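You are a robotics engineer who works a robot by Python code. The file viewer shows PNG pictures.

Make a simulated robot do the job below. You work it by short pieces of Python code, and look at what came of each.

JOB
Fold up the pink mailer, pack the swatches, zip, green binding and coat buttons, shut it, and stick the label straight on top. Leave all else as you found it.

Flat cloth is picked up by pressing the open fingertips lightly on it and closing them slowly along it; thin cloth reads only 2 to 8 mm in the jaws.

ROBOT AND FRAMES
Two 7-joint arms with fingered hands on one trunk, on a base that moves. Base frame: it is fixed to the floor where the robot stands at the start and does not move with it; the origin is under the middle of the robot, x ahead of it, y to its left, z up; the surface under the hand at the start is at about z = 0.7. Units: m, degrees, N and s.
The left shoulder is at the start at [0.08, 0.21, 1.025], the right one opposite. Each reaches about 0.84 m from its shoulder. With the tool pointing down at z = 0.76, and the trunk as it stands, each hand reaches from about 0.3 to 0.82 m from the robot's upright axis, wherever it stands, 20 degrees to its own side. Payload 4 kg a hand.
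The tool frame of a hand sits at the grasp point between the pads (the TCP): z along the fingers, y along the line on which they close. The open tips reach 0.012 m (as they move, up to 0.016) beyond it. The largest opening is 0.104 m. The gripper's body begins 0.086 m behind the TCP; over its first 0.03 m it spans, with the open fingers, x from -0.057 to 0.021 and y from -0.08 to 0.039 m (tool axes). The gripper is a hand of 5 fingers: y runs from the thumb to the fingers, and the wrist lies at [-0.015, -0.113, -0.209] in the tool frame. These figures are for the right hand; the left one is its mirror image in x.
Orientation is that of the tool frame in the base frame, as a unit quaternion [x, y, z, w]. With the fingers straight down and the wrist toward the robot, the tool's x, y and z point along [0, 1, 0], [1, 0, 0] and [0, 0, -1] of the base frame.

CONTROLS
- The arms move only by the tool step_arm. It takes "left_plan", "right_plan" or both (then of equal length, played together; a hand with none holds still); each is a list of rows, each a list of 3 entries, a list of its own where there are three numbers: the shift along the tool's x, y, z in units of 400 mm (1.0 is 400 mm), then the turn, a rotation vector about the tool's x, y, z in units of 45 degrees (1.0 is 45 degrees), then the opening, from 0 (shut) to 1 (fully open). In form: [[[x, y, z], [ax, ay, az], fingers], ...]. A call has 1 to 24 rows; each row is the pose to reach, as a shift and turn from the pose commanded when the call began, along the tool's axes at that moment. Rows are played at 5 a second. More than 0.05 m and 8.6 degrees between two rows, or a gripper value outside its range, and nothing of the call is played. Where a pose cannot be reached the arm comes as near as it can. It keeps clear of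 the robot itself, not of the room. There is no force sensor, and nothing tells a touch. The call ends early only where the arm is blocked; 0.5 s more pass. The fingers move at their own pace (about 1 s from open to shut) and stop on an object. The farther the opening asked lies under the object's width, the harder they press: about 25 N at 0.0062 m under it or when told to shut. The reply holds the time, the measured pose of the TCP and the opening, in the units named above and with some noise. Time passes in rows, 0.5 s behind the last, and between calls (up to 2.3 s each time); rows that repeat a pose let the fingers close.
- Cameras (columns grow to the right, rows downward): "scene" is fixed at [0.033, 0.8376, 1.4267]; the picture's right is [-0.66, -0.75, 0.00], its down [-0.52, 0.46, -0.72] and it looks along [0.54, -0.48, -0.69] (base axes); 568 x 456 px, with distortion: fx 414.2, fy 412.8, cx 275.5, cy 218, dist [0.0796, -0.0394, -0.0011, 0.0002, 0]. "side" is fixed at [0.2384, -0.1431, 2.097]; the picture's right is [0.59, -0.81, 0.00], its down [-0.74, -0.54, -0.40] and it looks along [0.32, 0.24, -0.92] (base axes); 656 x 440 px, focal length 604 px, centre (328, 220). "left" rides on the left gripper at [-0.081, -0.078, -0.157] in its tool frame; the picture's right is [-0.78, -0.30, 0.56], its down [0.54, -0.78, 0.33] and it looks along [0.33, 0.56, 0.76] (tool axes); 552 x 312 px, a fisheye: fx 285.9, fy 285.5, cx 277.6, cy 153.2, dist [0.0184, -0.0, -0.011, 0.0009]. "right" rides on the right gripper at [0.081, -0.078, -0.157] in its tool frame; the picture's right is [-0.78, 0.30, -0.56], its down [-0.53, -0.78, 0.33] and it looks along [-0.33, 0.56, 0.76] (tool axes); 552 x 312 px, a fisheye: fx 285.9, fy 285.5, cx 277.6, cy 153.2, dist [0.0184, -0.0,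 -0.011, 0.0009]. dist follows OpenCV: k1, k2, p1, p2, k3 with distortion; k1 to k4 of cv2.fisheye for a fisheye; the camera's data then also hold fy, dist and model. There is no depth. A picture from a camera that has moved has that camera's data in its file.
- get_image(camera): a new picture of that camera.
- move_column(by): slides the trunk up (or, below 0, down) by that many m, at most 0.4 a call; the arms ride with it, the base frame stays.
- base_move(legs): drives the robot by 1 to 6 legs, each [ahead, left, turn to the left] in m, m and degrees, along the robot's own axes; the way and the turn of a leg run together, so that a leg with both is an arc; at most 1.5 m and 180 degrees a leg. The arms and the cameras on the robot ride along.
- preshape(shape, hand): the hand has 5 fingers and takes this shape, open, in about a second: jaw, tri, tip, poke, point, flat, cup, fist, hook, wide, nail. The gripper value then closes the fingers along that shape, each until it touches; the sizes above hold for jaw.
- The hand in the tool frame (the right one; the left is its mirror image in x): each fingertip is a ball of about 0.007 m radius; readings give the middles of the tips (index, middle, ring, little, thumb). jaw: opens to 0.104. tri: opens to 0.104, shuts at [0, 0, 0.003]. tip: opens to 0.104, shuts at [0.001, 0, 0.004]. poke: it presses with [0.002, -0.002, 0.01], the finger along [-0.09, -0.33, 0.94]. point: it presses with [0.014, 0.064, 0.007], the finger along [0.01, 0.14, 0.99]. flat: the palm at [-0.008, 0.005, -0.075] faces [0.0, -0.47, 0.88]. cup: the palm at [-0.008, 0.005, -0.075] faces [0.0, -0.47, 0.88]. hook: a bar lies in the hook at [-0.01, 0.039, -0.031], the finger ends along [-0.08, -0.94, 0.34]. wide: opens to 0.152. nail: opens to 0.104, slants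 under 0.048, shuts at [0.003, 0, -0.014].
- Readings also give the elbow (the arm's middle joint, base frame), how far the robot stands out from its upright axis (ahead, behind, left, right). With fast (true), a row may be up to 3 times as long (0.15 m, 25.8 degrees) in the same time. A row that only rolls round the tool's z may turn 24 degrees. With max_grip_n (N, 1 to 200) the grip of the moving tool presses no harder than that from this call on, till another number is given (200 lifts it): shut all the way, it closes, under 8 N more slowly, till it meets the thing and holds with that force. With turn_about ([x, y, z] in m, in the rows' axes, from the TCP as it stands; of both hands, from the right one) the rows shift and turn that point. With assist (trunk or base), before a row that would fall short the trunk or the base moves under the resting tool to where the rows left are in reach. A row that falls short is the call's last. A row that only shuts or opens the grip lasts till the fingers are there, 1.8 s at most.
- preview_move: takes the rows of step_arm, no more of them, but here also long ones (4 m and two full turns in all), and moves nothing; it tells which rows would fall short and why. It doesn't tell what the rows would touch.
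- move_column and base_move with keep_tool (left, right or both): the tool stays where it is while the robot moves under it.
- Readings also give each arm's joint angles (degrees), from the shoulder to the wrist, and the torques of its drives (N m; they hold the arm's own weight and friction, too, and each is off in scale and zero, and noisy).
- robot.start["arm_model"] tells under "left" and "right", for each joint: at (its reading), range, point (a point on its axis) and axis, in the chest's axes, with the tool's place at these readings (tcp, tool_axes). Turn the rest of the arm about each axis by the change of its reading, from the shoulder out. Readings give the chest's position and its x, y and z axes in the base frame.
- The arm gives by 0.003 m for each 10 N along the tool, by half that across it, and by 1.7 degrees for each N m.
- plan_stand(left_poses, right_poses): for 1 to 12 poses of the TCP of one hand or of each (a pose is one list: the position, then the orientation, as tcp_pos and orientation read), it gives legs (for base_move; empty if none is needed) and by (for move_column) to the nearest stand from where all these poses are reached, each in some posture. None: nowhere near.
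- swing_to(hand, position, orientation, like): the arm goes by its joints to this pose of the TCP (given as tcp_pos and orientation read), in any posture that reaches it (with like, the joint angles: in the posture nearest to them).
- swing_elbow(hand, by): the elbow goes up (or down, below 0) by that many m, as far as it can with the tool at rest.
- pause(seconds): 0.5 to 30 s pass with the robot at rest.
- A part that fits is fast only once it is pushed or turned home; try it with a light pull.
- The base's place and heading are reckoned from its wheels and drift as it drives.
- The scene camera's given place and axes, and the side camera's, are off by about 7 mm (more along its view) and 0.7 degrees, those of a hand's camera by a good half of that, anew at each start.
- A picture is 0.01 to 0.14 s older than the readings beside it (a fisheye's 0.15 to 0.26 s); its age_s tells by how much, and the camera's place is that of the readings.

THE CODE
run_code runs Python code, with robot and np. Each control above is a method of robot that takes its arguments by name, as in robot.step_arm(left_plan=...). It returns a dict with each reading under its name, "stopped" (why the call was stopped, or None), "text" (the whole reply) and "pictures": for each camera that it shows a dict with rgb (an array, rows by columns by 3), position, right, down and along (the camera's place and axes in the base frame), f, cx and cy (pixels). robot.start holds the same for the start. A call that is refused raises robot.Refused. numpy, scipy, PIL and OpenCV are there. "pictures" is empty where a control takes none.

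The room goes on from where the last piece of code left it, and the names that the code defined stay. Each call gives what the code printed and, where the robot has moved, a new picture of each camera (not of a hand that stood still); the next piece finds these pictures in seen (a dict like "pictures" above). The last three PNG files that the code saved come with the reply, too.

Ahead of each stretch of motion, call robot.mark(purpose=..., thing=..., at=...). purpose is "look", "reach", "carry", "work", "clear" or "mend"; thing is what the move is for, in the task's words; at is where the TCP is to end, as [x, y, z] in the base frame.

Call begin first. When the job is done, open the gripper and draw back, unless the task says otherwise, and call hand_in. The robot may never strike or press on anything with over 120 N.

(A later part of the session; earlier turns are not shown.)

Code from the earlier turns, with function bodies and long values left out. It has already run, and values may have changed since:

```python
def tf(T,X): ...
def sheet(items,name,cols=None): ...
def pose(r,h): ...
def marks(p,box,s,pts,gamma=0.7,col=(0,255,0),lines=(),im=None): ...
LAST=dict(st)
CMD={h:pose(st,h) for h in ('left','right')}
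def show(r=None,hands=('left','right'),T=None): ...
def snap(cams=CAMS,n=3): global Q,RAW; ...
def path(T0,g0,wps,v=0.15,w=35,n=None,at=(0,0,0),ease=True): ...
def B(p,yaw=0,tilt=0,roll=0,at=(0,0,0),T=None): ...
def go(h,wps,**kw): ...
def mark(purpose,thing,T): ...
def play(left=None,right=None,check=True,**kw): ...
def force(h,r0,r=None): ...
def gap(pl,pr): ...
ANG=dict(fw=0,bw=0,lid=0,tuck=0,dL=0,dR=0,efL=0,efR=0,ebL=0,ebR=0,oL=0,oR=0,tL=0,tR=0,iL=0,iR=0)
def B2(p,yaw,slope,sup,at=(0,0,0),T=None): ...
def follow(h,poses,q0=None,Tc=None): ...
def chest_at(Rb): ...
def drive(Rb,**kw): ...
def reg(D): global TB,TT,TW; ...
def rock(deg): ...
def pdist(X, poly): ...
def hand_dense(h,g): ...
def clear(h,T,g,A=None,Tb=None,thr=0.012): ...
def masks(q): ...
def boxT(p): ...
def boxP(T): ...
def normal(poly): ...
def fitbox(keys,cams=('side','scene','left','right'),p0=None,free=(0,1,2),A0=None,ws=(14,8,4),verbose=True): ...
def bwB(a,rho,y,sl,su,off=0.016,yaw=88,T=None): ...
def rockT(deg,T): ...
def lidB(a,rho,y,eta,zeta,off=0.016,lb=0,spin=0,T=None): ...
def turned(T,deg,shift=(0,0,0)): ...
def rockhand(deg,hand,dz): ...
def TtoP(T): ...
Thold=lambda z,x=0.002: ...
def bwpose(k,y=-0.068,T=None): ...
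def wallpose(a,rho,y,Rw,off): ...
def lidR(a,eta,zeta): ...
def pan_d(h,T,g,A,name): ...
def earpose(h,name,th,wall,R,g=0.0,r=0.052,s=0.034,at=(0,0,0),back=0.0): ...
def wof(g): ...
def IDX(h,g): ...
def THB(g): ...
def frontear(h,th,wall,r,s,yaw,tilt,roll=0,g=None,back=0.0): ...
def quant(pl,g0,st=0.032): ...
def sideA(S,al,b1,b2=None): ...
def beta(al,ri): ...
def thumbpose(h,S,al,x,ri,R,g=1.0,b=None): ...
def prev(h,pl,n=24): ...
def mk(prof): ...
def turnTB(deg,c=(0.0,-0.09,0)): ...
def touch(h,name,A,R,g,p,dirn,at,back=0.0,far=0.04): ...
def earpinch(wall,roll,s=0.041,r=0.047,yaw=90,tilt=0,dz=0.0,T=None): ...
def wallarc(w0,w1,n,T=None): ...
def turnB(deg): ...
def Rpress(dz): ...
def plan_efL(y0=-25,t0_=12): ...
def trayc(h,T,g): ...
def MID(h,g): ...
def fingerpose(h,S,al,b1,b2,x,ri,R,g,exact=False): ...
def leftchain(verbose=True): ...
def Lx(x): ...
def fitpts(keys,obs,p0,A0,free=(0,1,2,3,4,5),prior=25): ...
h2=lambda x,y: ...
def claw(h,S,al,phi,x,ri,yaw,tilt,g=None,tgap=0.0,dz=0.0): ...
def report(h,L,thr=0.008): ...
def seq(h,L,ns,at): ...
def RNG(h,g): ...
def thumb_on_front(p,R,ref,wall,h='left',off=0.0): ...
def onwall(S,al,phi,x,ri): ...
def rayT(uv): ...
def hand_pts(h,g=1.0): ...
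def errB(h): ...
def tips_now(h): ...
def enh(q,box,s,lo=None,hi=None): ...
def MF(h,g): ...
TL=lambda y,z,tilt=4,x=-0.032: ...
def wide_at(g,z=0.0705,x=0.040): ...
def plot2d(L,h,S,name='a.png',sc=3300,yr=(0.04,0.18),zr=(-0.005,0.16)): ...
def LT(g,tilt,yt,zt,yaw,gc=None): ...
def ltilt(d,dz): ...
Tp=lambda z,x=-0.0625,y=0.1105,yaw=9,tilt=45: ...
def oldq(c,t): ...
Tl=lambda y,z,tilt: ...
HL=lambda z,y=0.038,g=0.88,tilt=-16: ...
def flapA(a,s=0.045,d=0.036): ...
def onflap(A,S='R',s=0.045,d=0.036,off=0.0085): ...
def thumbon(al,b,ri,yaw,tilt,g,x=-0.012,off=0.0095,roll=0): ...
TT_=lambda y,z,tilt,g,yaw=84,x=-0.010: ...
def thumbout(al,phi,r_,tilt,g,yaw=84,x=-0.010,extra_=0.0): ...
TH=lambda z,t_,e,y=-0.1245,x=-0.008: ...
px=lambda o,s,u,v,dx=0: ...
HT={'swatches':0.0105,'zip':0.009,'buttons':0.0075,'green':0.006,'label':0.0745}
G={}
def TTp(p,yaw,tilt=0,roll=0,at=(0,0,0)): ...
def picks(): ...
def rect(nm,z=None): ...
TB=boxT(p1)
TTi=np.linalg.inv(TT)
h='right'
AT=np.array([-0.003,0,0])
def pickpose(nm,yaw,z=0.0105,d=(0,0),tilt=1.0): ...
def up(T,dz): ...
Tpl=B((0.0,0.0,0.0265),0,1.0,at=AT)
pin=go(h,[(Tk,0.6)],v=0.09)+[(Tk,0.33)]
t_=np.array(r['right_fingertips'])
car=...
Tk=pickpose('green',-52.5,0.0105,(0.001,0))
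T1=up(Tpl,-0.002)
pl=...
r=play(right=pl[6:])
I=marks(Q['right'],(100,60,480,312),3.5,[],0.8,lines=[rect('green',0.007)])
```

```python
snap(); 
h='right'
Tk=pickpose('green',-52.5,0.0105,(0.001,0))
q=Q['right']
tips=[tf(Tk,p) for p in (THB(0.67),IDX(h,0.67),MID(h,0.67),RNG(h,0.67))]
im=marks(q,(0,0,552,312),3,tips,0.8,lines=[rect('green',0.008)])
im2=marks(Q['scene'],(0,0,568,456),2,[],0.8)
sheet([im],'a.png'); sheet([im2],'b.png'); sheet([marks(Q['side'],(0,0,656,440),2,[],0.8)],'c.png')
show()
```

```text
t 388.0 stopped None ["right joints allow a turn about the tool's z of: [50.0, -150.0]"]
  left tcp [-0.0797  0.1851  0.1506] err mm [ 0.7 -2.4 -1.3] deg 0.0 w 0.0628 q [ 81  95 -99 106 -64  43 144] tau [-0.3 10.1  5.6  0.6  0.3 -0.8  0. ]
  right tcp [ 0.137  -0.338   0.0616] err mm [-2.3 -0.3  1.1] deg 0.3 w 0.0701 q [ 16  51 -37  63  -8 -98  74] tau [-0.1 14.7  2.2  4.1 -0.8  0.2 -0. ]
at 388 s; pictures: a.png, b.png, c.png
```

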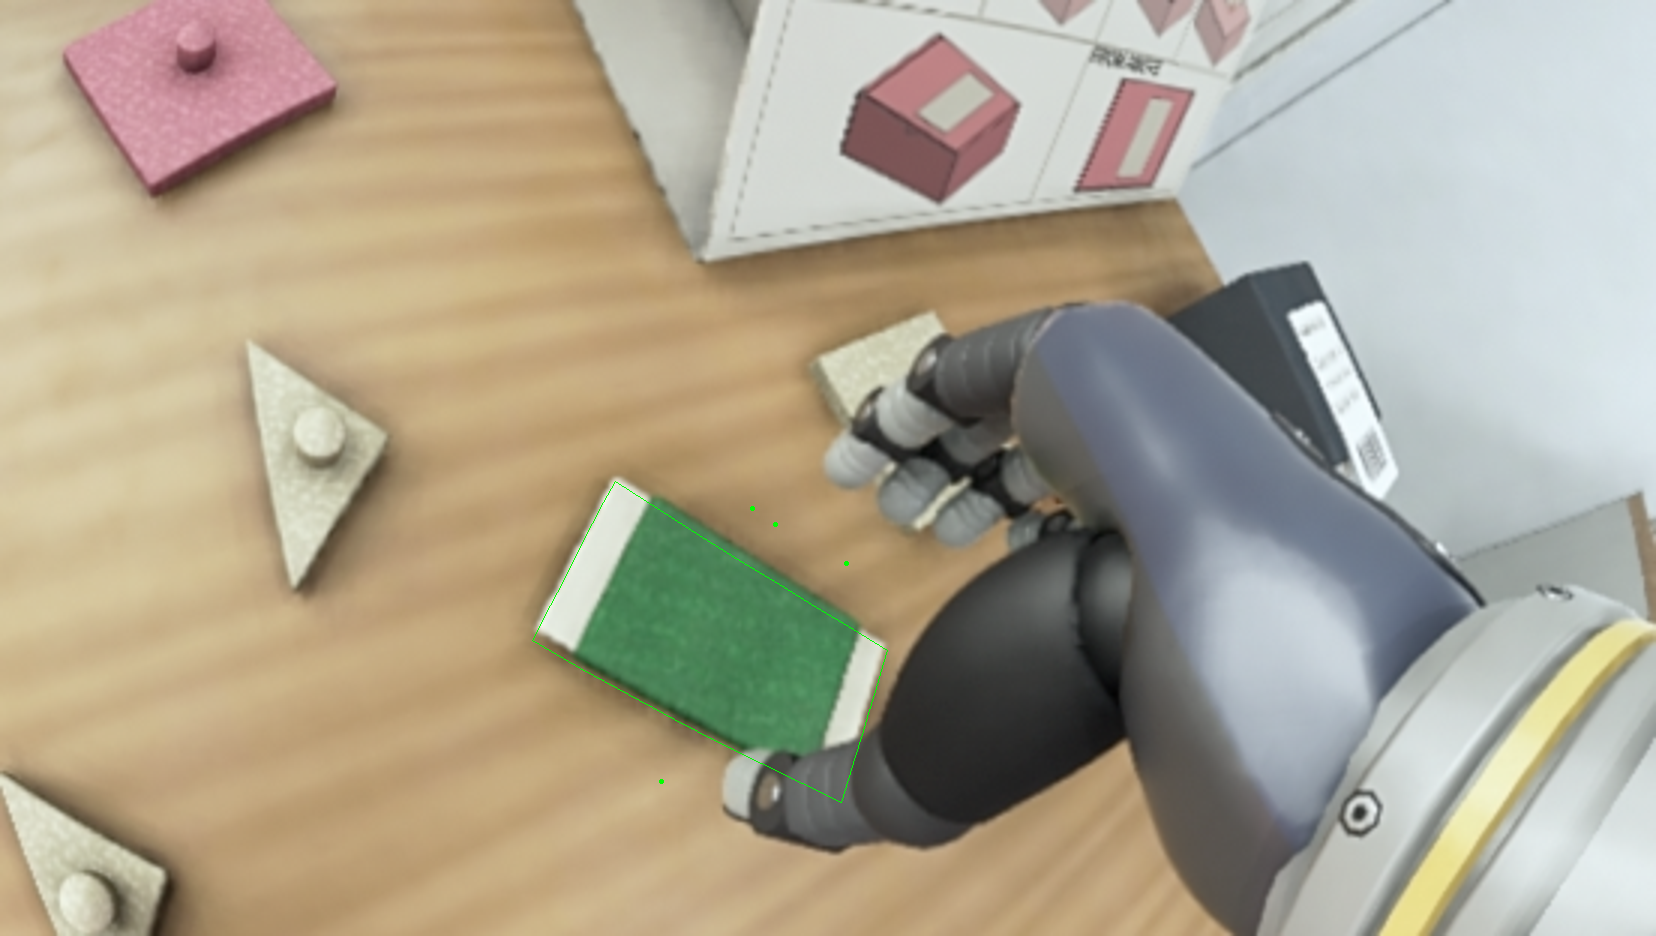

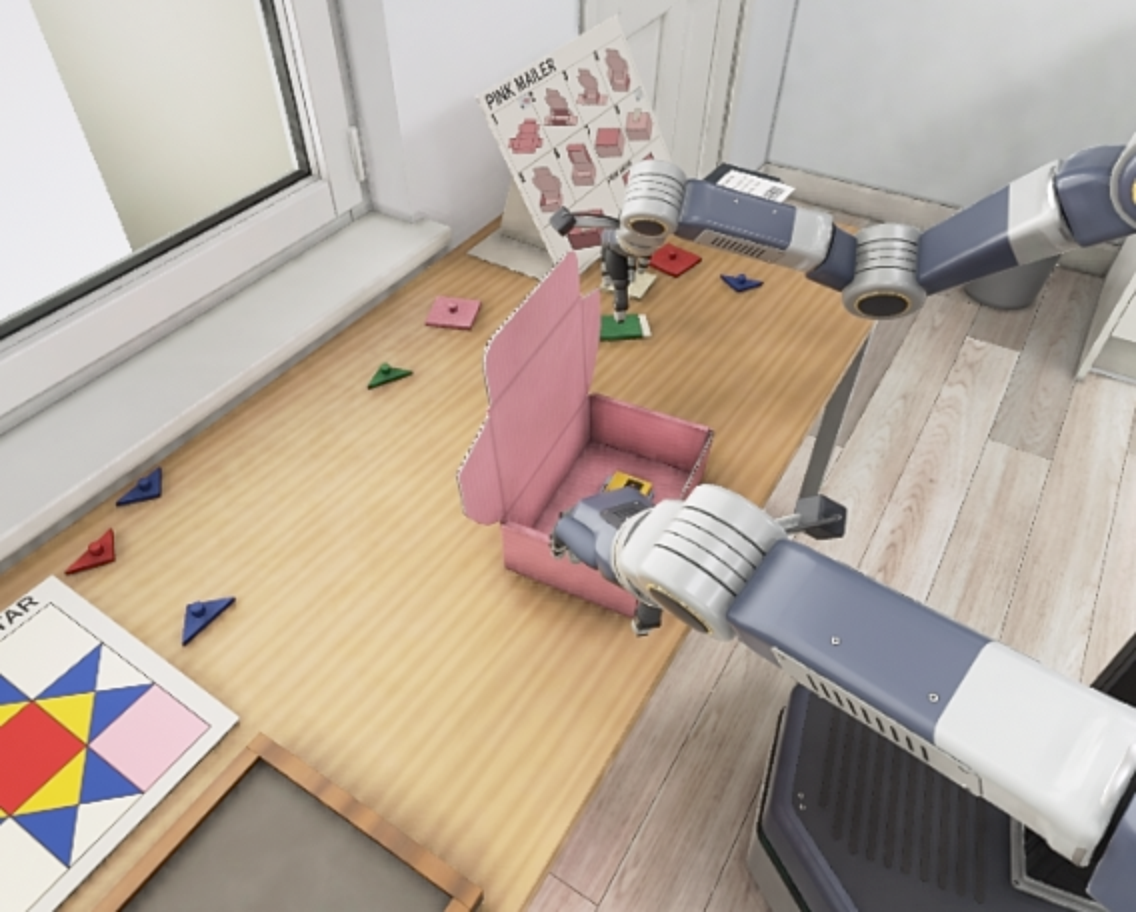

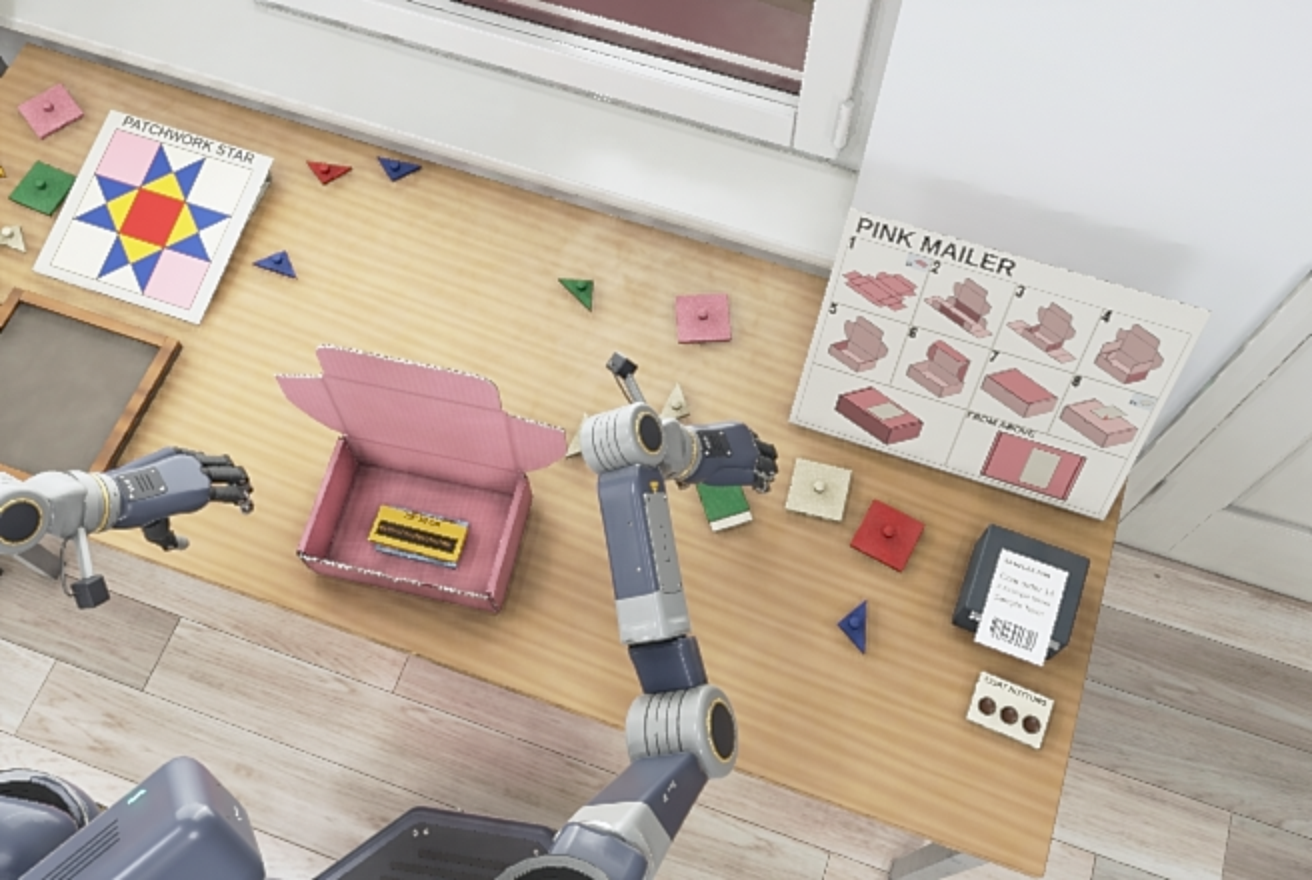

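```python
Tk=pickpose('green',-52.5,0.0105,(0.002,-0.0014))
mark('reach','green binding',Tk)
pin=go(h,[(Tk,0.67)],v=0.09)+[(Tk,0.36)]
r0=LAST
r=play(right=pin,max_grip_n=12); show(hands=('right',))
print(tf(TTi,pose(r,h)[:3,3]), force(h,r0))
```

```text
t 390.0 stopped None ["right joints allow a turn about the tool's z of: [50.0, -140.0]"]
  right tcp [ 0.1393 -0.3388  0.0116] err mm [-0.7  0.4  1.1] deg 0.4 w 0.0483 q [ 16  48 -39  58  -9 -90  78] tau [ 0.3 12.   1.6  3.2 -0.8  0.   0. ]
[ 0.1342 -0.4269  0.0116] [ 0.2 -1.3 -4.1]
at 390 s; pictures: scene, right, side
```

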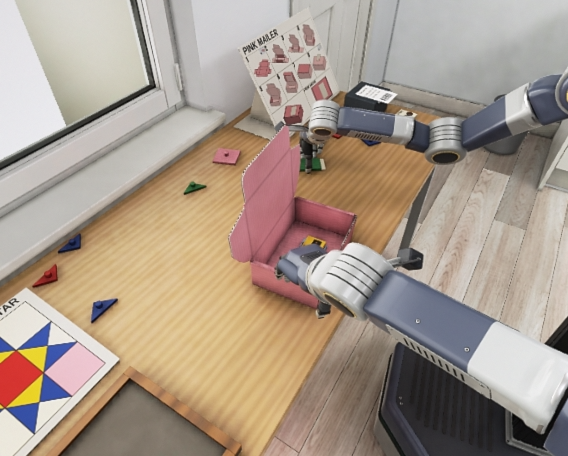

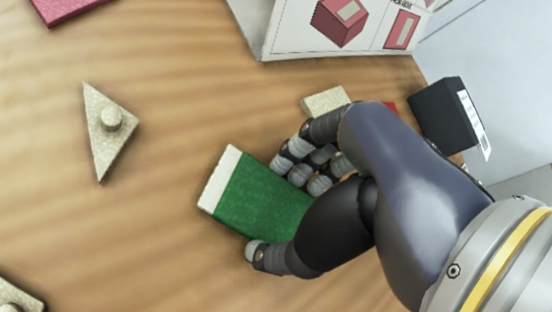

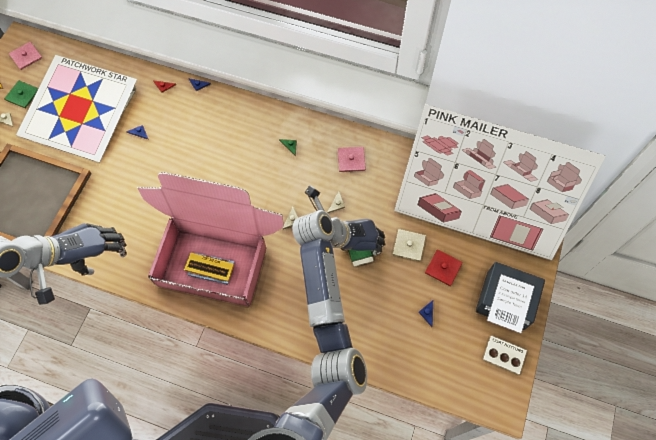

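```python
print(ANG)
g=0.36
W=[(up(Tk,0.035),g),(B((0.06,-0.31,0.095),-42,at=AT),g),(B((-0.012,-0.15,0.12),-12,at=AT),g),(B((0,-0.012,0.095),0,1,at=AT),g),(B((0,0,0.055),0,1,at=AT),g)]
pl=go(h,W,v=0.2,w=45)
print(len(pl),prev(h,pl))
for T,gg in pl: print(tf(np.linalg.inv(TB),T[:3,3]).round(3), clear(h,T,0.47,ANG,TB,0.02))
```

```text
{'fw': 87, 'bw': 85, 'lid': 0, 'tuck': 0, 'dL': -0.5, 'dR': -6, 'efL': 90, 'efR': 90, 'ebL': 90, 'ebR': 90, 'oL': 89, 'oR': 89, 'tL': 62, 'tR': 62, 'iL': 117, 'iR': 117}
15 every row is in reach
[ 0.14  -0.339  0.039] {}
[ 0.134 -0.337  0.059] {}
[ 0.109 -0.327  0.076] {}
[ 0.076 -0.314  0.09 ] {}
[ 0.049 -0.3    0.099] {}
[ 0.027 -0.273  0.107] {}
[ 0.009 -0.235  0.113] {}
[-0.004 -0.192  0.118] {}
[-0.011 -0.153  0.12 ] {}
[-0.012 -0.115  0.119] {}
[-0.008 -0.075  0.114] {}
[-0.003 -0.04   0.108] {}
[-0.    -0.016  0.099] {}
[ 0.    -0.003  0.085] {}
[-0.     0.003  0.055] {}
at 390 s; pictures: scene, side
```

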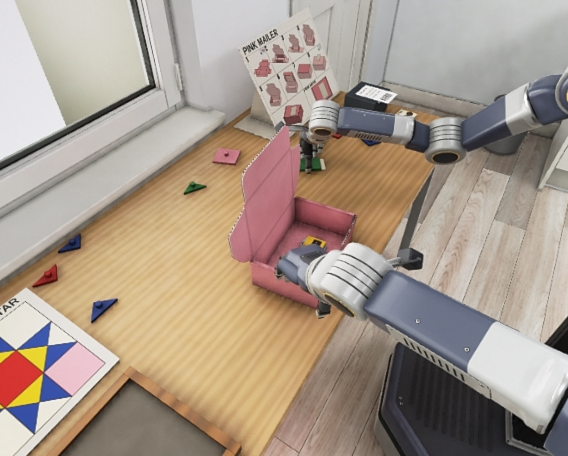

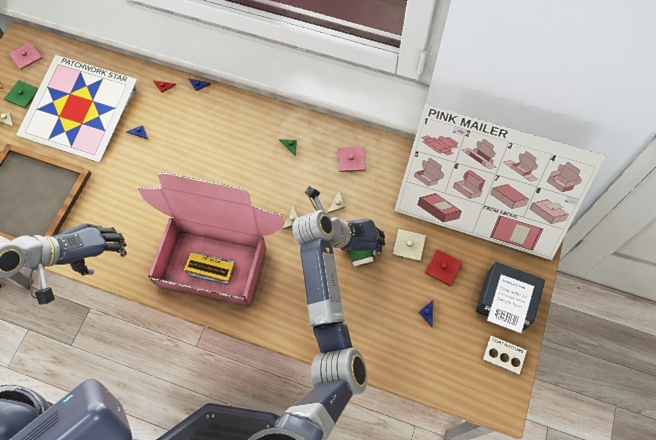

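```python
Tp=B((-0.001,0,0.0385),0,1,at=AT)
W=[(up(Tk,0.035),g),(B((0.06,-0.31,0.095),-42,at=AT),g),(B((-0.012,-0.15,0.12),-12,at=AT),g),(B((-0.001,-0.012,0.095),0,1,at=AT),g),(B((-0.001,0,0.052),0,1,at=AT),g)]
pl=go(h,W,v=0.18,w=42)
pl+=path(pl[-1][0],g,[(Tp,g)],n=2,ease=False)
mark('carry','green binding',Tp)
r=play(right=pl); show(hands=('right',))
snap()
sheet([marks(Q['right'],(100,60,420,312),3,[],0.8),marks(Q['left'],(240,0,440,200),4,[],0.8)],'a.png')
```

```text
t 394.2 stopped None ["right joints allow a turn about the tool's z of: [90.0, -150.0]"]
  right tcp [-0.002   0.0025  0.0398] err mm [-1.  -0.5  1.3] deg 0.3 w 0.0458 q [ -9  43 -53  80   0 -90  63] tau [ 0.2 11.9  2.8  4.5 -0.9  0.4  0. ]
at 394 s; pictures: scene, right, side, a.png
```

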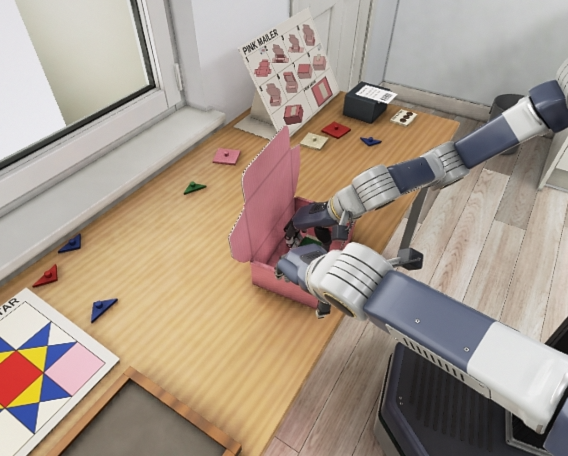

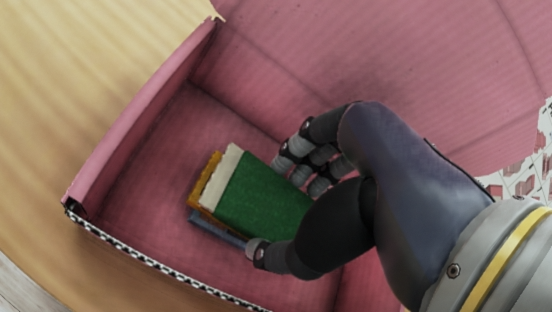

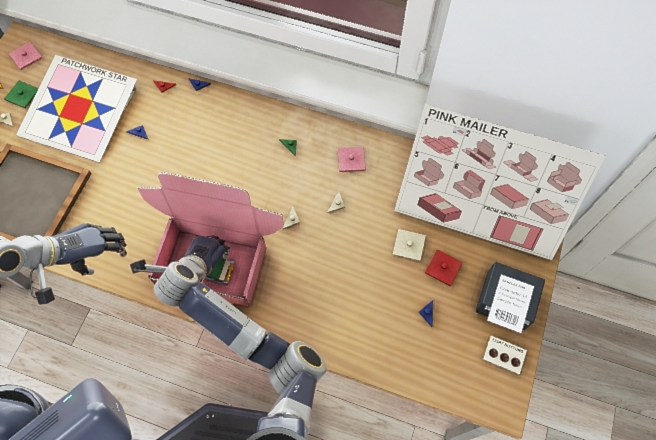

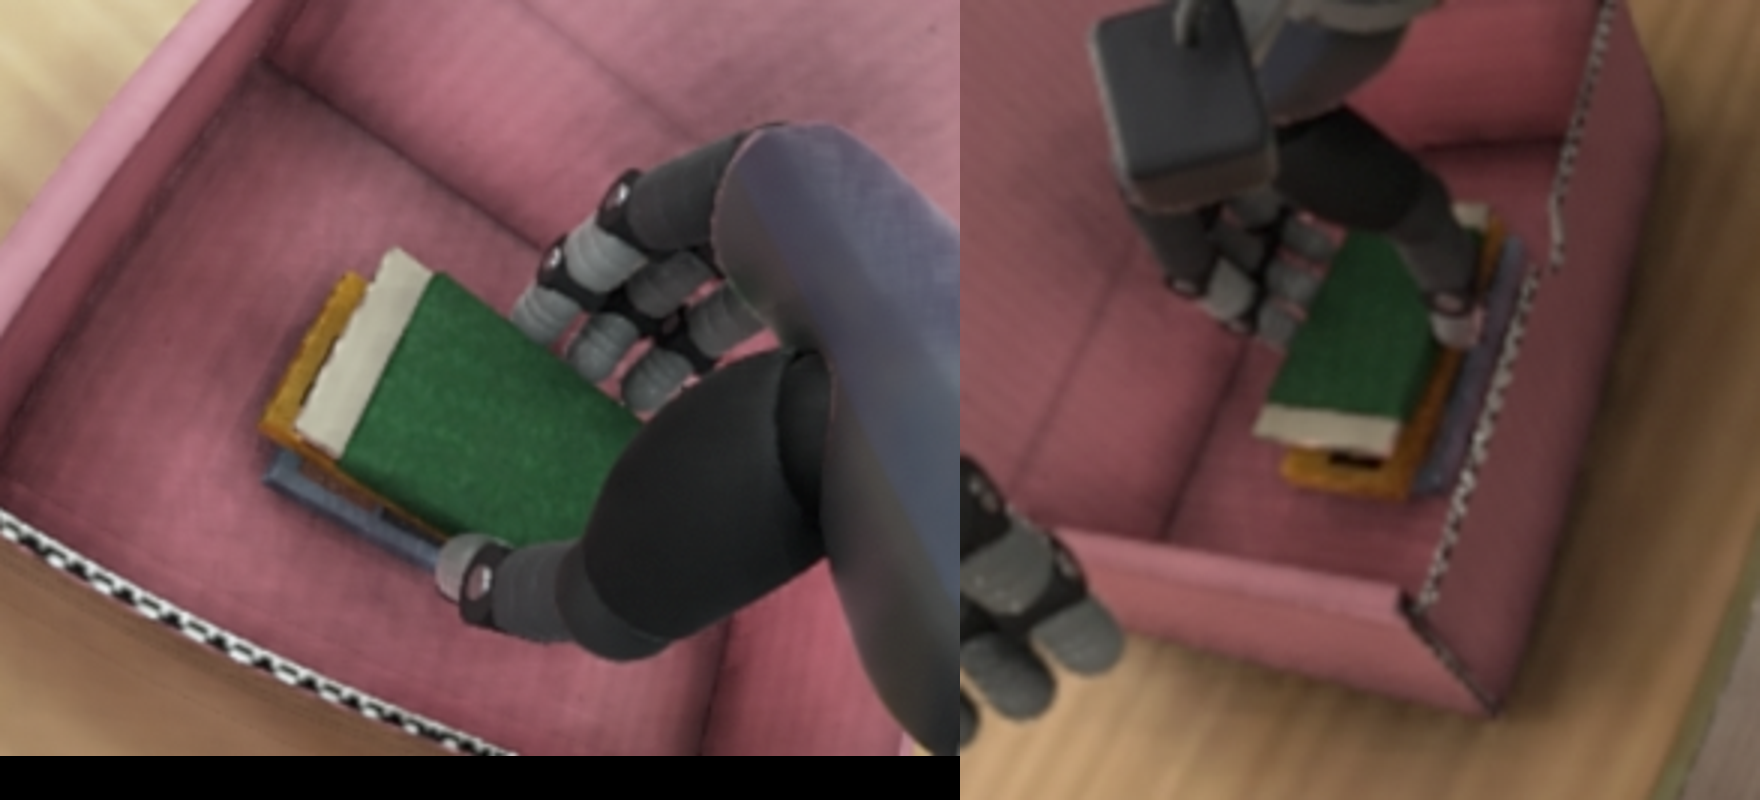

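```python
Tp2=B((-0.002,0,0.0365),0,1,at=AT)
Tb_=pickpose('buttons' if 'buttons' in G else list(G)[-1],-94.2,0.0105)
print(list(G))
pl=[(Tp2,0.36),(Tp2,0.62)]
W=[(B((-0.002,-0.003,0.09),0,1,at=AT),0.62),(B((-0.02,-0.12,0.125),-15,at=AT),0.7),(B((-0.06,-0.40,0.125),-60,at=AT),0.9),(up(Tb_,0.10),0.98),(up(Tb_,0.055),0.98)]
pl2=path(Tp2,0.62,W,v=0.22,w=45)
pl2=quant(pl2,0.62)
print(len(pl2),prev(h,pl+pl2+path(pl2[-1][0],0.98,[(Tb_,0.98)],n=3)))
for T,gg in pl2: print(tf(TTi,T[:3,3]).round(3),round(gg,2), clear(h,T,gg,ANG,TB,0.02))
```

```text
['swatches', 'zip', 'buttons', 'green', 'label']
23 every row is in reach
[-0.046 -0.105  0.071] 0.62 {}
[-0.046 -0.108  0.092] 0.62 {}
[-0.046 -0.126  0.106] 0.62 {}
[-0.047 -0.16   0.117] 0.66 {}
[-0.049 -0.201  0.124] 0.66 {}
[-0.05  -0.238  0.125] 0.71 {}
[-0.051 -0.275  0.125] 0.71 {}
[-0.052 -0.314  0.125] 0.76 {}
[-0.054 -0.355  0.125] 0.76 {}
[-0.055 -0.397  0.125] 0.82 {}
[-0.055 -0.44   0.125] 0.82 {}
[-0.055 -0.482  0.125] 0.88 {}
[-0.053 -0.525  0.125] 0.88 {}
[-0.049 -0.574  0.125] 0.91 {}
[-0.043 -0.627  0.124] 0.91 {}
[-0.036 -0.678  0.123] 0.91 {}
[-0.03  -0.724  0.122] 0.91 {}
[-0.024 -0.764  0.12 ] 0.98 {}
[-0.019 -0.794  0.118] 0.98 {}
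[-0.015 -0.814  0.115] 0.98 {}
[-0.014 -0.824  0.112] 0.98 {}
[-0.014 -0.825  0.101] 0.98 {}
[-0.014 -0.825  0.066] 0.98 {}
at 394 s; pictures: scene, side
```

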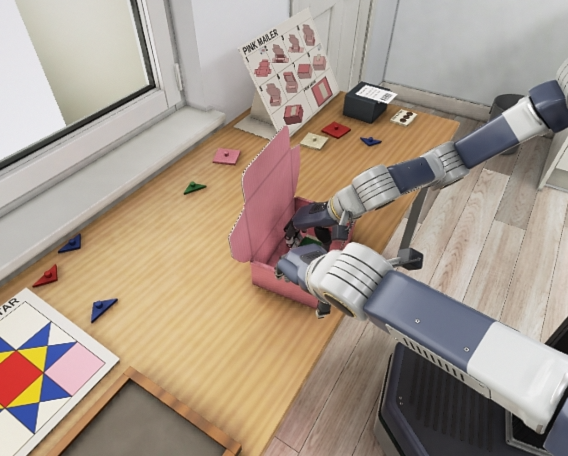

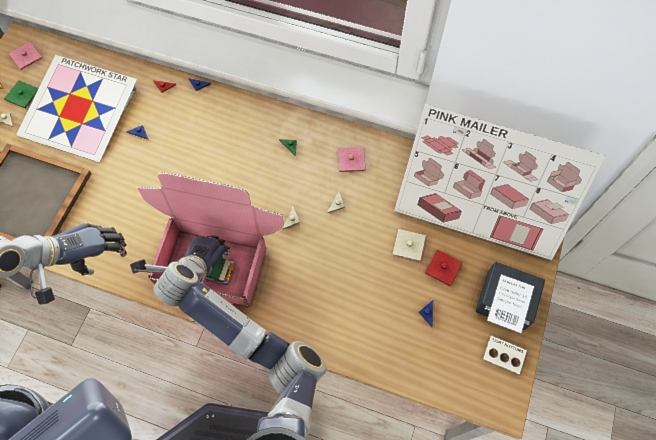

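```python
W=[(B((-0.002,-0.003,0.09),0,1,at=AT),0.62),(B((-0.02,-0.12,0.125),-15,at=AT),0.7),(B((-0.06,-0.40,0.125),-60,at=AT),0.9),(up(pickpose('buttons',-94.2,0.0105,(-0.008,0.02)),0.095),0.98),(up(Tb_,0.06),0.98)]
pl2=quant(path(Tp2,0.62,W,v=0.22,w=45),0.62)
mark('clear','green binding',W[0][0])
r=play(right=pl+pl2[:2])
mark('reach','coat buttons',Tb_)
r=play(right=pl2[2:]); show(hands=('right',))
snap(); QB=Q['right']
q=Q['right']
tips=[tf(Tb_,p) for p in (THB(0.98),IDX(h,0.98),MID(h,0.98),RNG(h,0.98))]
sheet([marks(q,(0,0,552,312),3,tips,0.8,lines=[rect('buttons',0.006),rect('label',0.0745)])],'a.png')
sheet([marks(Q['left'],(240,0,440,200),4,[],0.8),marks(Q['side'],(130,160,300,320),5,[],0.8)],'b.png')
```

```text
t 401.0 stopped None ["right joints allow a turn about the tool's z of: [60.0, -150.0]"]
  right tcp [-0.0554 -0.7193  0.0704] err mm [-1.2 -2.2 -0.1] deg 0.3 w 0.0985 q [ 31  46  21  68 -45 -87  48] tau [-0.6 13.2 -1.4  5.2 -0.7  0.6  0.1]
at 401 s; pictures: scene, right, side, a.png, b.png
```

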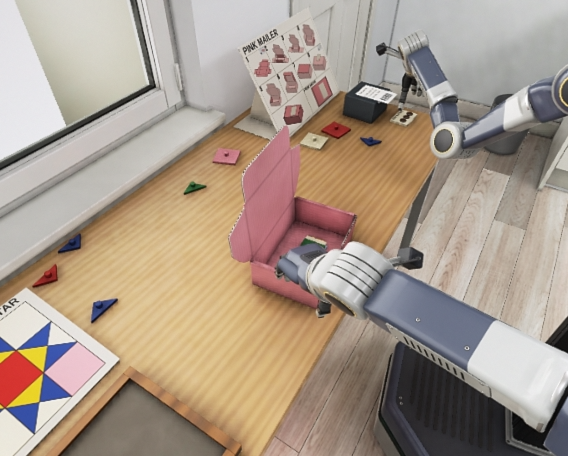

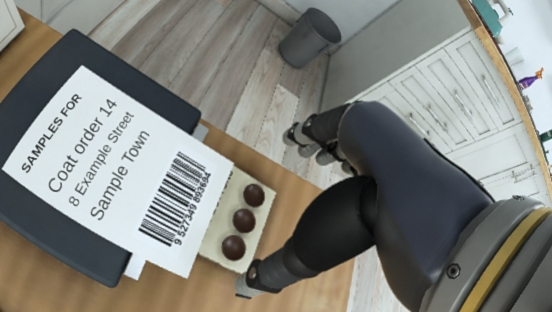

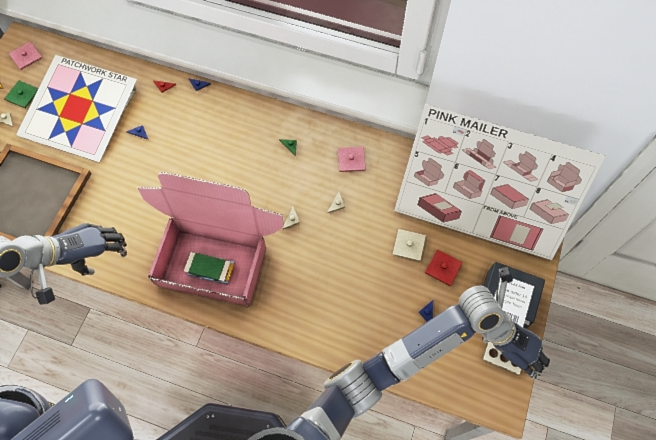

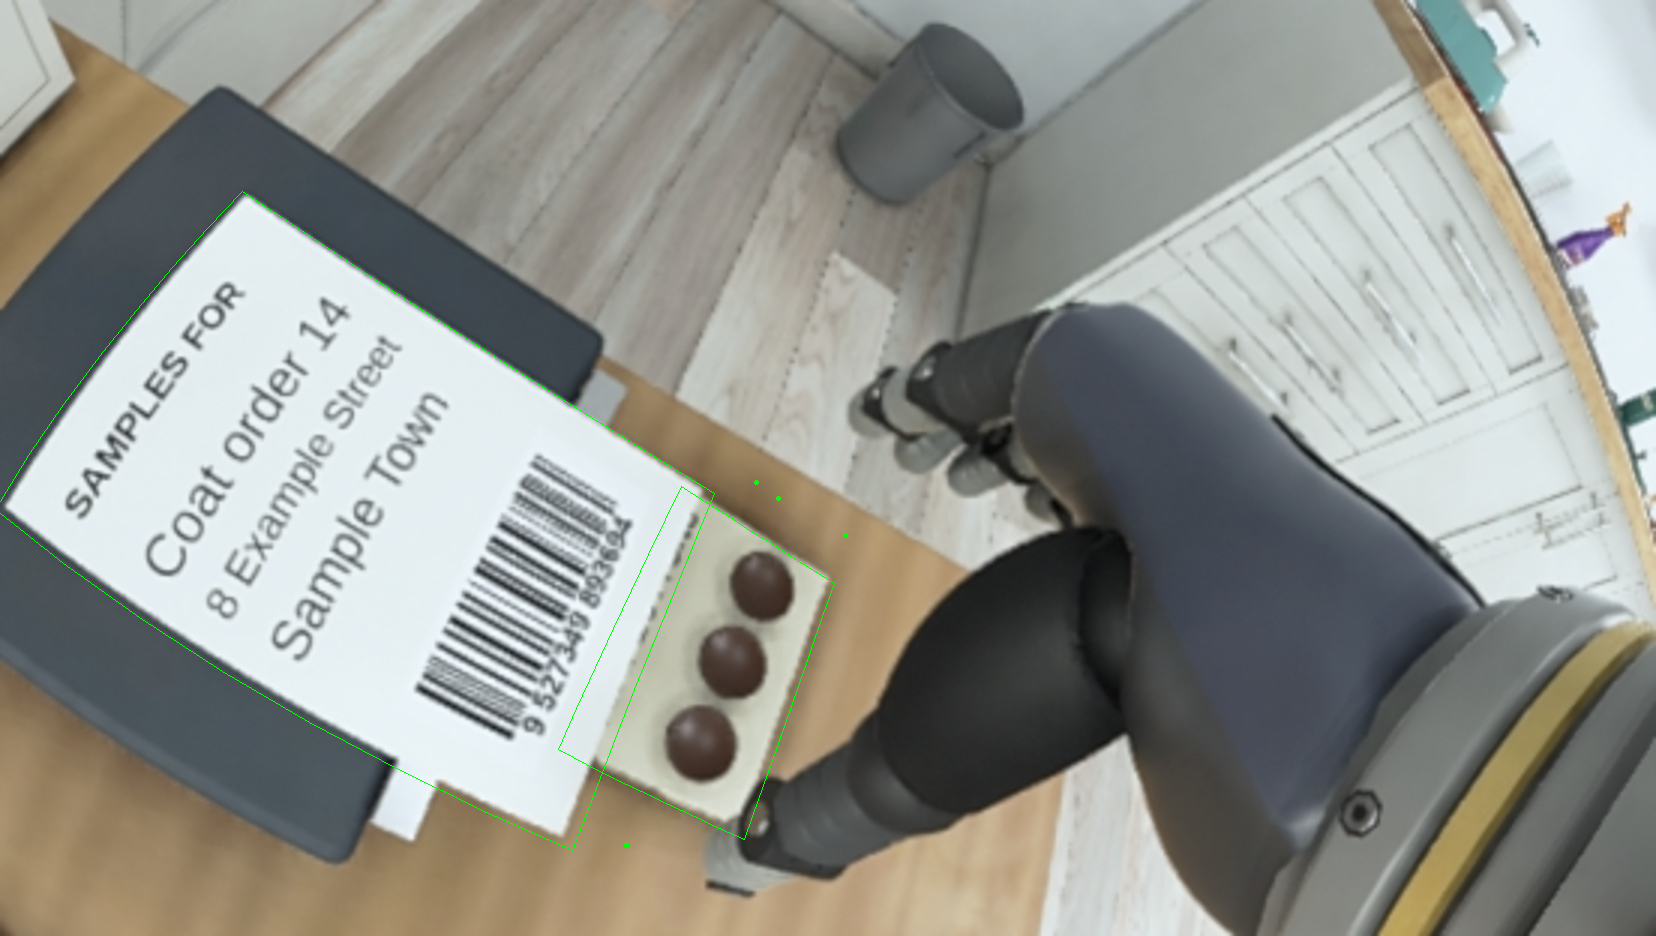

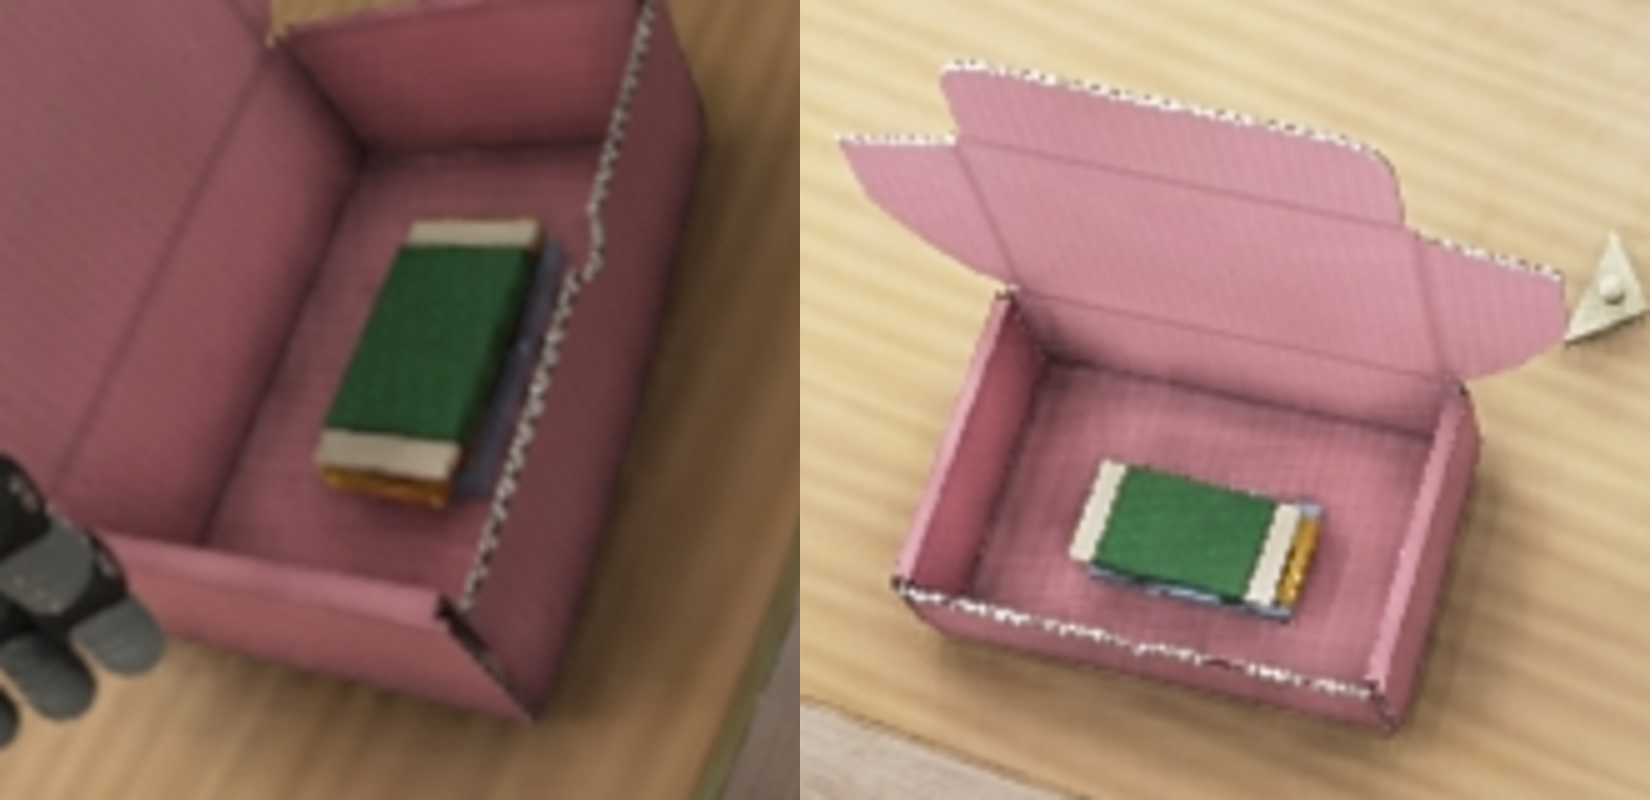

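```python
Tb_=pickpose('buttons',-94.2,0.0102,(0,0.0015))
mark('reach','coat buttons',Tb_)
r0=LAST
pin=go(h,[(Tb_,0.98)],v=0.09)+[(Tb_,0.70)]
r=play(right=pin,max_grip_n=12); show(hands=('right',))
print(tf(TTi,pose(r,h)[:3,3]), force(h,r0))
snap(); sheet([marks(Q['right'],(0,0,552,312),3,[],0.8)],'a.png')
```

```text
t 403.1 stopped None ["right joints allow a turn about the tool's z of: [60.0, -150.0]"]
  right tcp [-0.0545 -0.7173  0.0105] err mm [-0.4 -1.7  0.3] deg 0.3 w 0.0805 q [ 31  41  21  63 -45 -80  54] tau [-0.3 12.1 -0.9  4.2 -0.4  0.3  0. ]
[-0.0138 -0.8256  0.0105] [-0.3  0.3 -2.3]
at 403 s; pictures: scene, right, side, a.png
```

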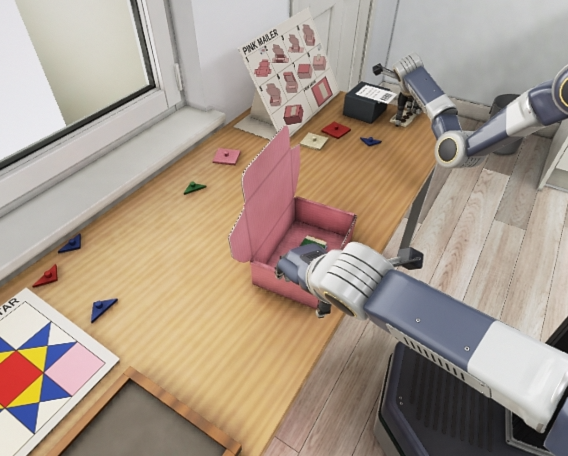

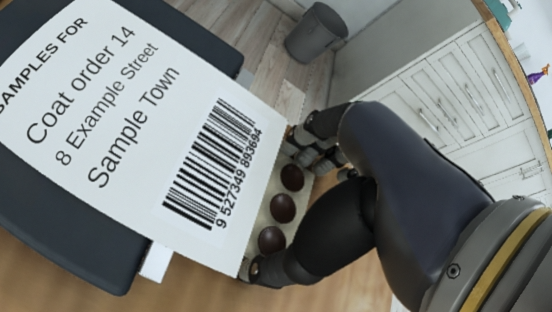

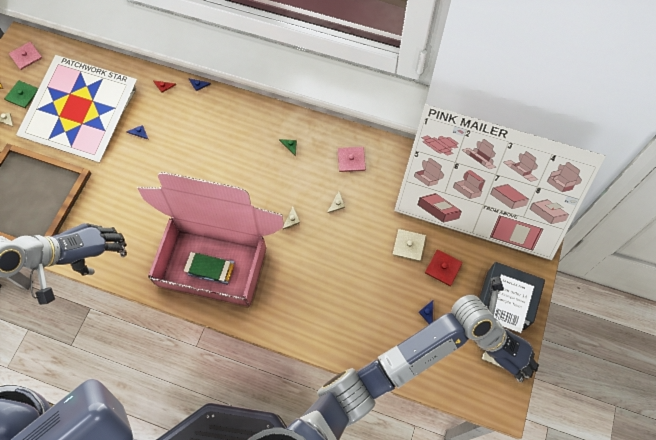

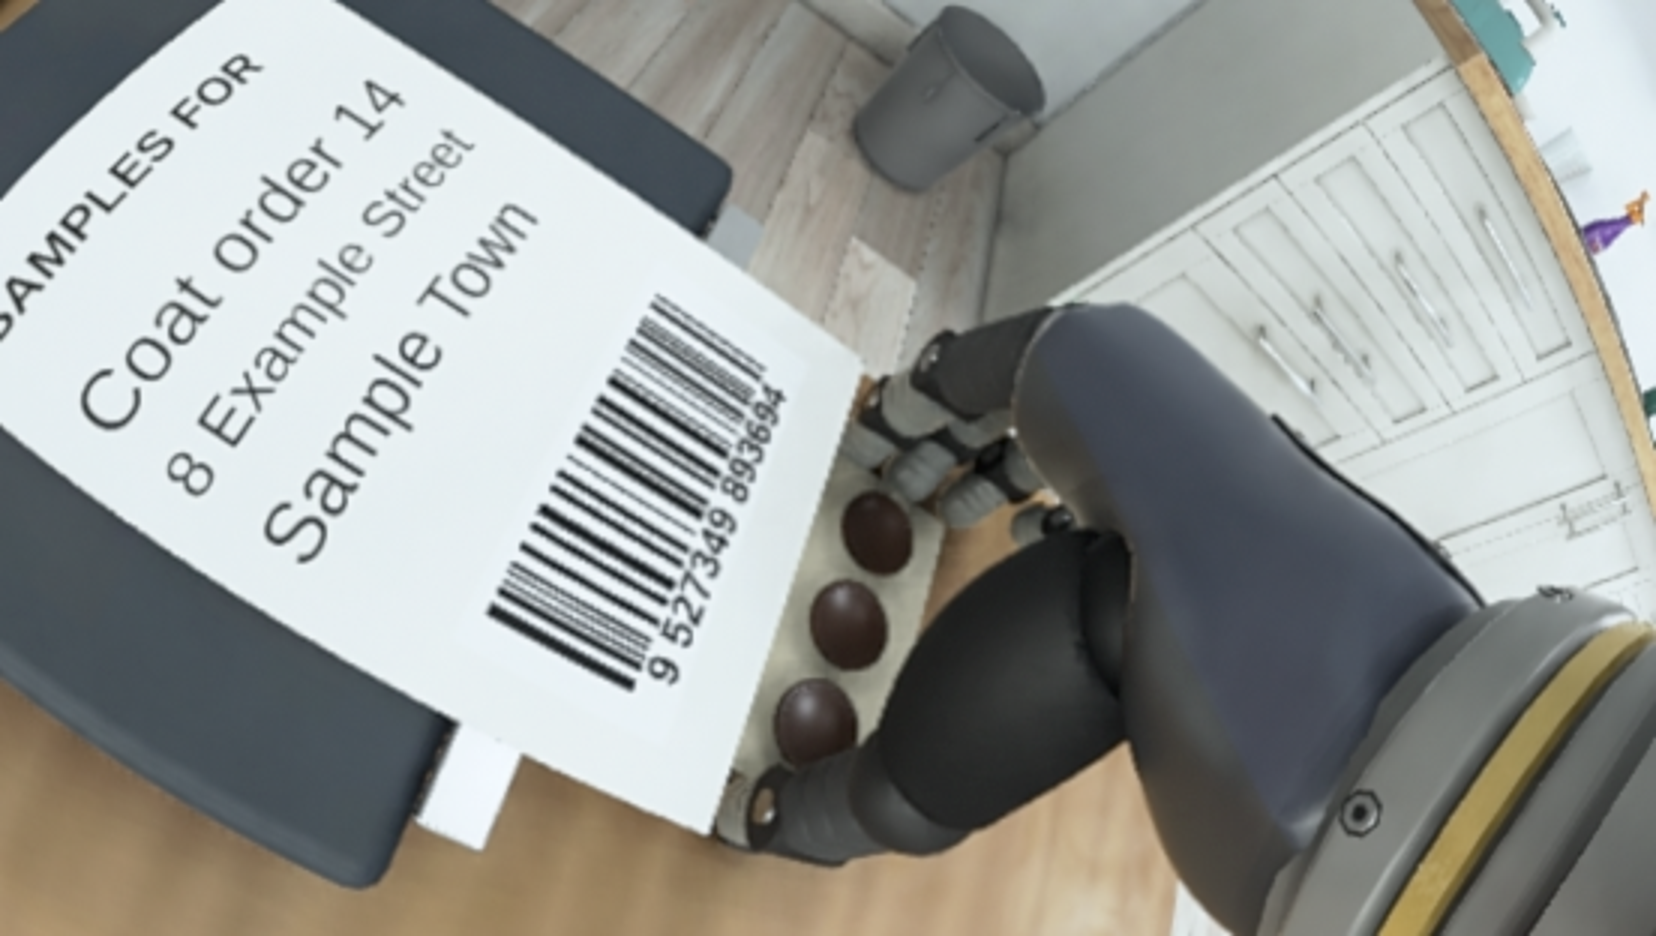

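```python
QL2=Q['right']
g=0.70
for yw in (-60,-68,-75):
    Tp=B((0.0,0.004,0.049),yw,1,at=AT)
    W=[(up(pickpose('buttons',-94.2,0.0102,(-0.008,0.002)),0.035),g),(B((-0.085,-0.62,0.10),-92,1,at=AT),g),(B((-0.04,-0.2,0.125),yw-5,1,at=AT),g),(B((-0.008,-0.02,0.10),yw,1,at=AT),g),(B((0,0.004,0.062),yw,1,at=AT),g)]
    pl=go(h,W,v=0.22,w=42); pl+=path(pl[-1][0],g,[(Tp,g)],n=2,ease=False)
    print(yw,len(pl),prev(h,pl))
    print([ (i,clear(h,T,0.8,ANG,TB,0.025)) for i,(T,gg) in enumerate(pl) if i>3 and clear(h,T,0.8,ANG,TB,0.025)])
    print(gap([(CMD['left'],0.6)]*len(pl),pl))
```

```text
-60 24 every row is in reach
[(18, {'tR': (25, '1'), 'iR': (25, '1')})]
(np.float64(0.014), 23, 10, 14)
-68 24 every row is in reach
[(18, {'tR': (25, '1'), 'iR': (25, '1')}), (20, {'tuck': (23, '15')}), (21, {'lid': (19, '15'), 'tuck': (19, '15'), 'dL': (20, '15')}), (22, {'lid': (18, '15'), 'tuck': (19, '15'), 'dL': (17, '15')}), (23, {'lid': (17, '15'), 'tuck': (18, '15'), 'dL': (15, '15')})]
(np.float64(0.008), 23, 10, 14)
-75 24 every row is in reach
[(17, {'tuck': (24, '15')}), (18, {'tuck': (20, '15'), 'tR': (24, '1'), 'iR': (24, '1')}), (19, {'tuck': (15, '15')}), (20, {'tuck': (8, '15')}), (21, {'lid': (5, '15'), 'tuck': (4, '15'), 'dL': (7, '15')}), (22, {'lid': (2, '15'), 'tuck': (3, '15'), 'dL': (4, '15')}), (23, {'lid': (1, '15'), 'tuck': (3, '15'), 'dL': (1, '15')})]
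(np.float64(0.008), 23, 10, 14)
at 403 s; pictures: scene, side
```

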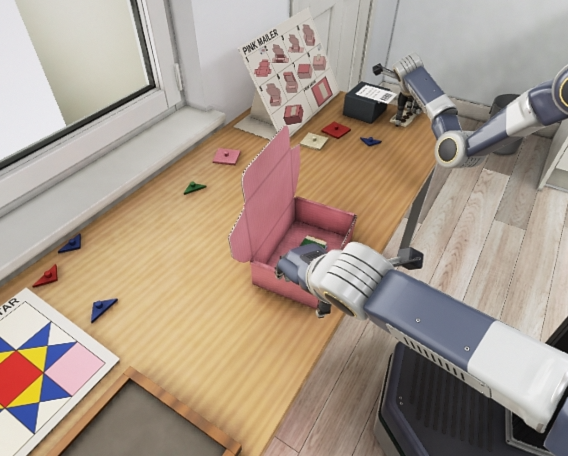

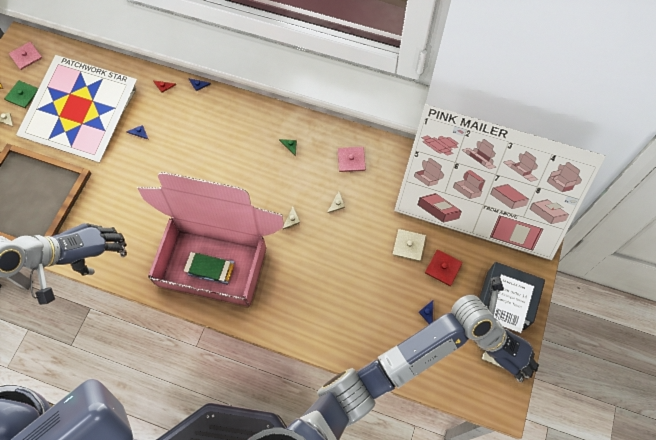

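```python
for yw in (-35,-45,-52):
    Tp=B((0.0,0.004,0.049),yw,1,at=AT)
    W=[(up(pickpose('buttons',-94.2,0.0102,(-0.008,0.002)),0.035),g),(B((-0.085,-0.62,0.10),-88,1,at=AT),g),(B((-0.04,-0.2,0.125),yw-5,1,at=AT),g),(B((-0.008,-0.02,0.10),yw,1,at=AT),g),(B((0,0.004,0.062),yw,1,at=AT),g)]
    pl=go(h,W,v=0.22,w=42); pl+=path(pl[-1][0],g,[(Tp,g)],n=2,ease=False)
    print(yw,len(pl),prev(h,pl))
    print([ (i,clear(h,T,0.95,ANG,TB,0.02)) for i,(T,gg) in enumerate(pl) if i>3 and clear(h,T,0.95,ANG,TB,0.02)])
    print(gap([(CMD['left'],0.6)]*len(pl),pl))
```

```text
-35 24 every row is in reach
[(21, {'bw': (19, '0')}), (22, {'bw': (19, '0')}), (23, {'bw': (18, '0')})]
(np.float64(0.004), 23, 8, 15)
-45 24 every row is in reach
[]
(np.float64(0.015), 23, 8, 15)
-52 24 every row is in reach
[]
(np.float64(0.023), 23, 10, 14)
at 403 s; pictures: scene, side
```

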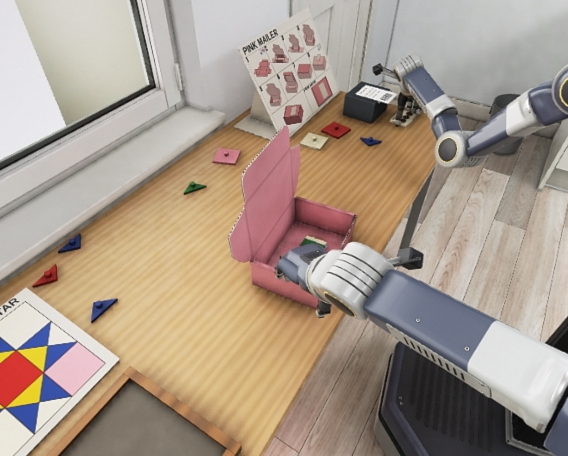

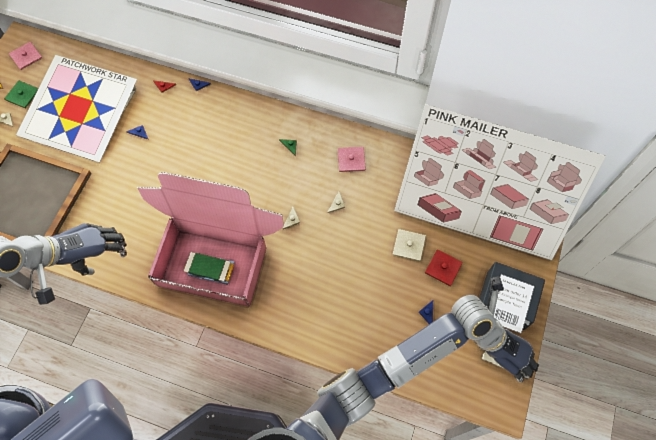

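```python
print(np.round(hand_pts('right',0.0),3))
```

```text
[[ 0.006  0.007  0.003  0.007]
 [-0.011  0.007  0.004  0.007]
 [-0.028  0.007  0.     0.007]
 [-0.043  0.007 -0.013  0.007]
 [ 0.    -0.008  0.002  0.008]
 [ 0.    -0.022 -0.029  0.01 ]
 [ 0.    -0.02  -0.056  0.018]
 [ 0.007  0.025 -0.036  0.01 ]
 [-0.013  0.038 -0.04   0.01 ]
 [-0.045  0.033 -0.045  0.01 ]
 [ 0.007  0.02  -0.075  0.014]
 [-0.042  0.02  -0.08   0.015]
 [-0.015 -0.02  -0.11   0.03 ]
 [-0.015 -0.065 -0.15   0.035]
 [-0.015 -0.113 -0.209  0.052]
 [ 0.087 -0.087 -0.17   0.028]]
at 403 s; pictures: none, as the robot has not moved
```

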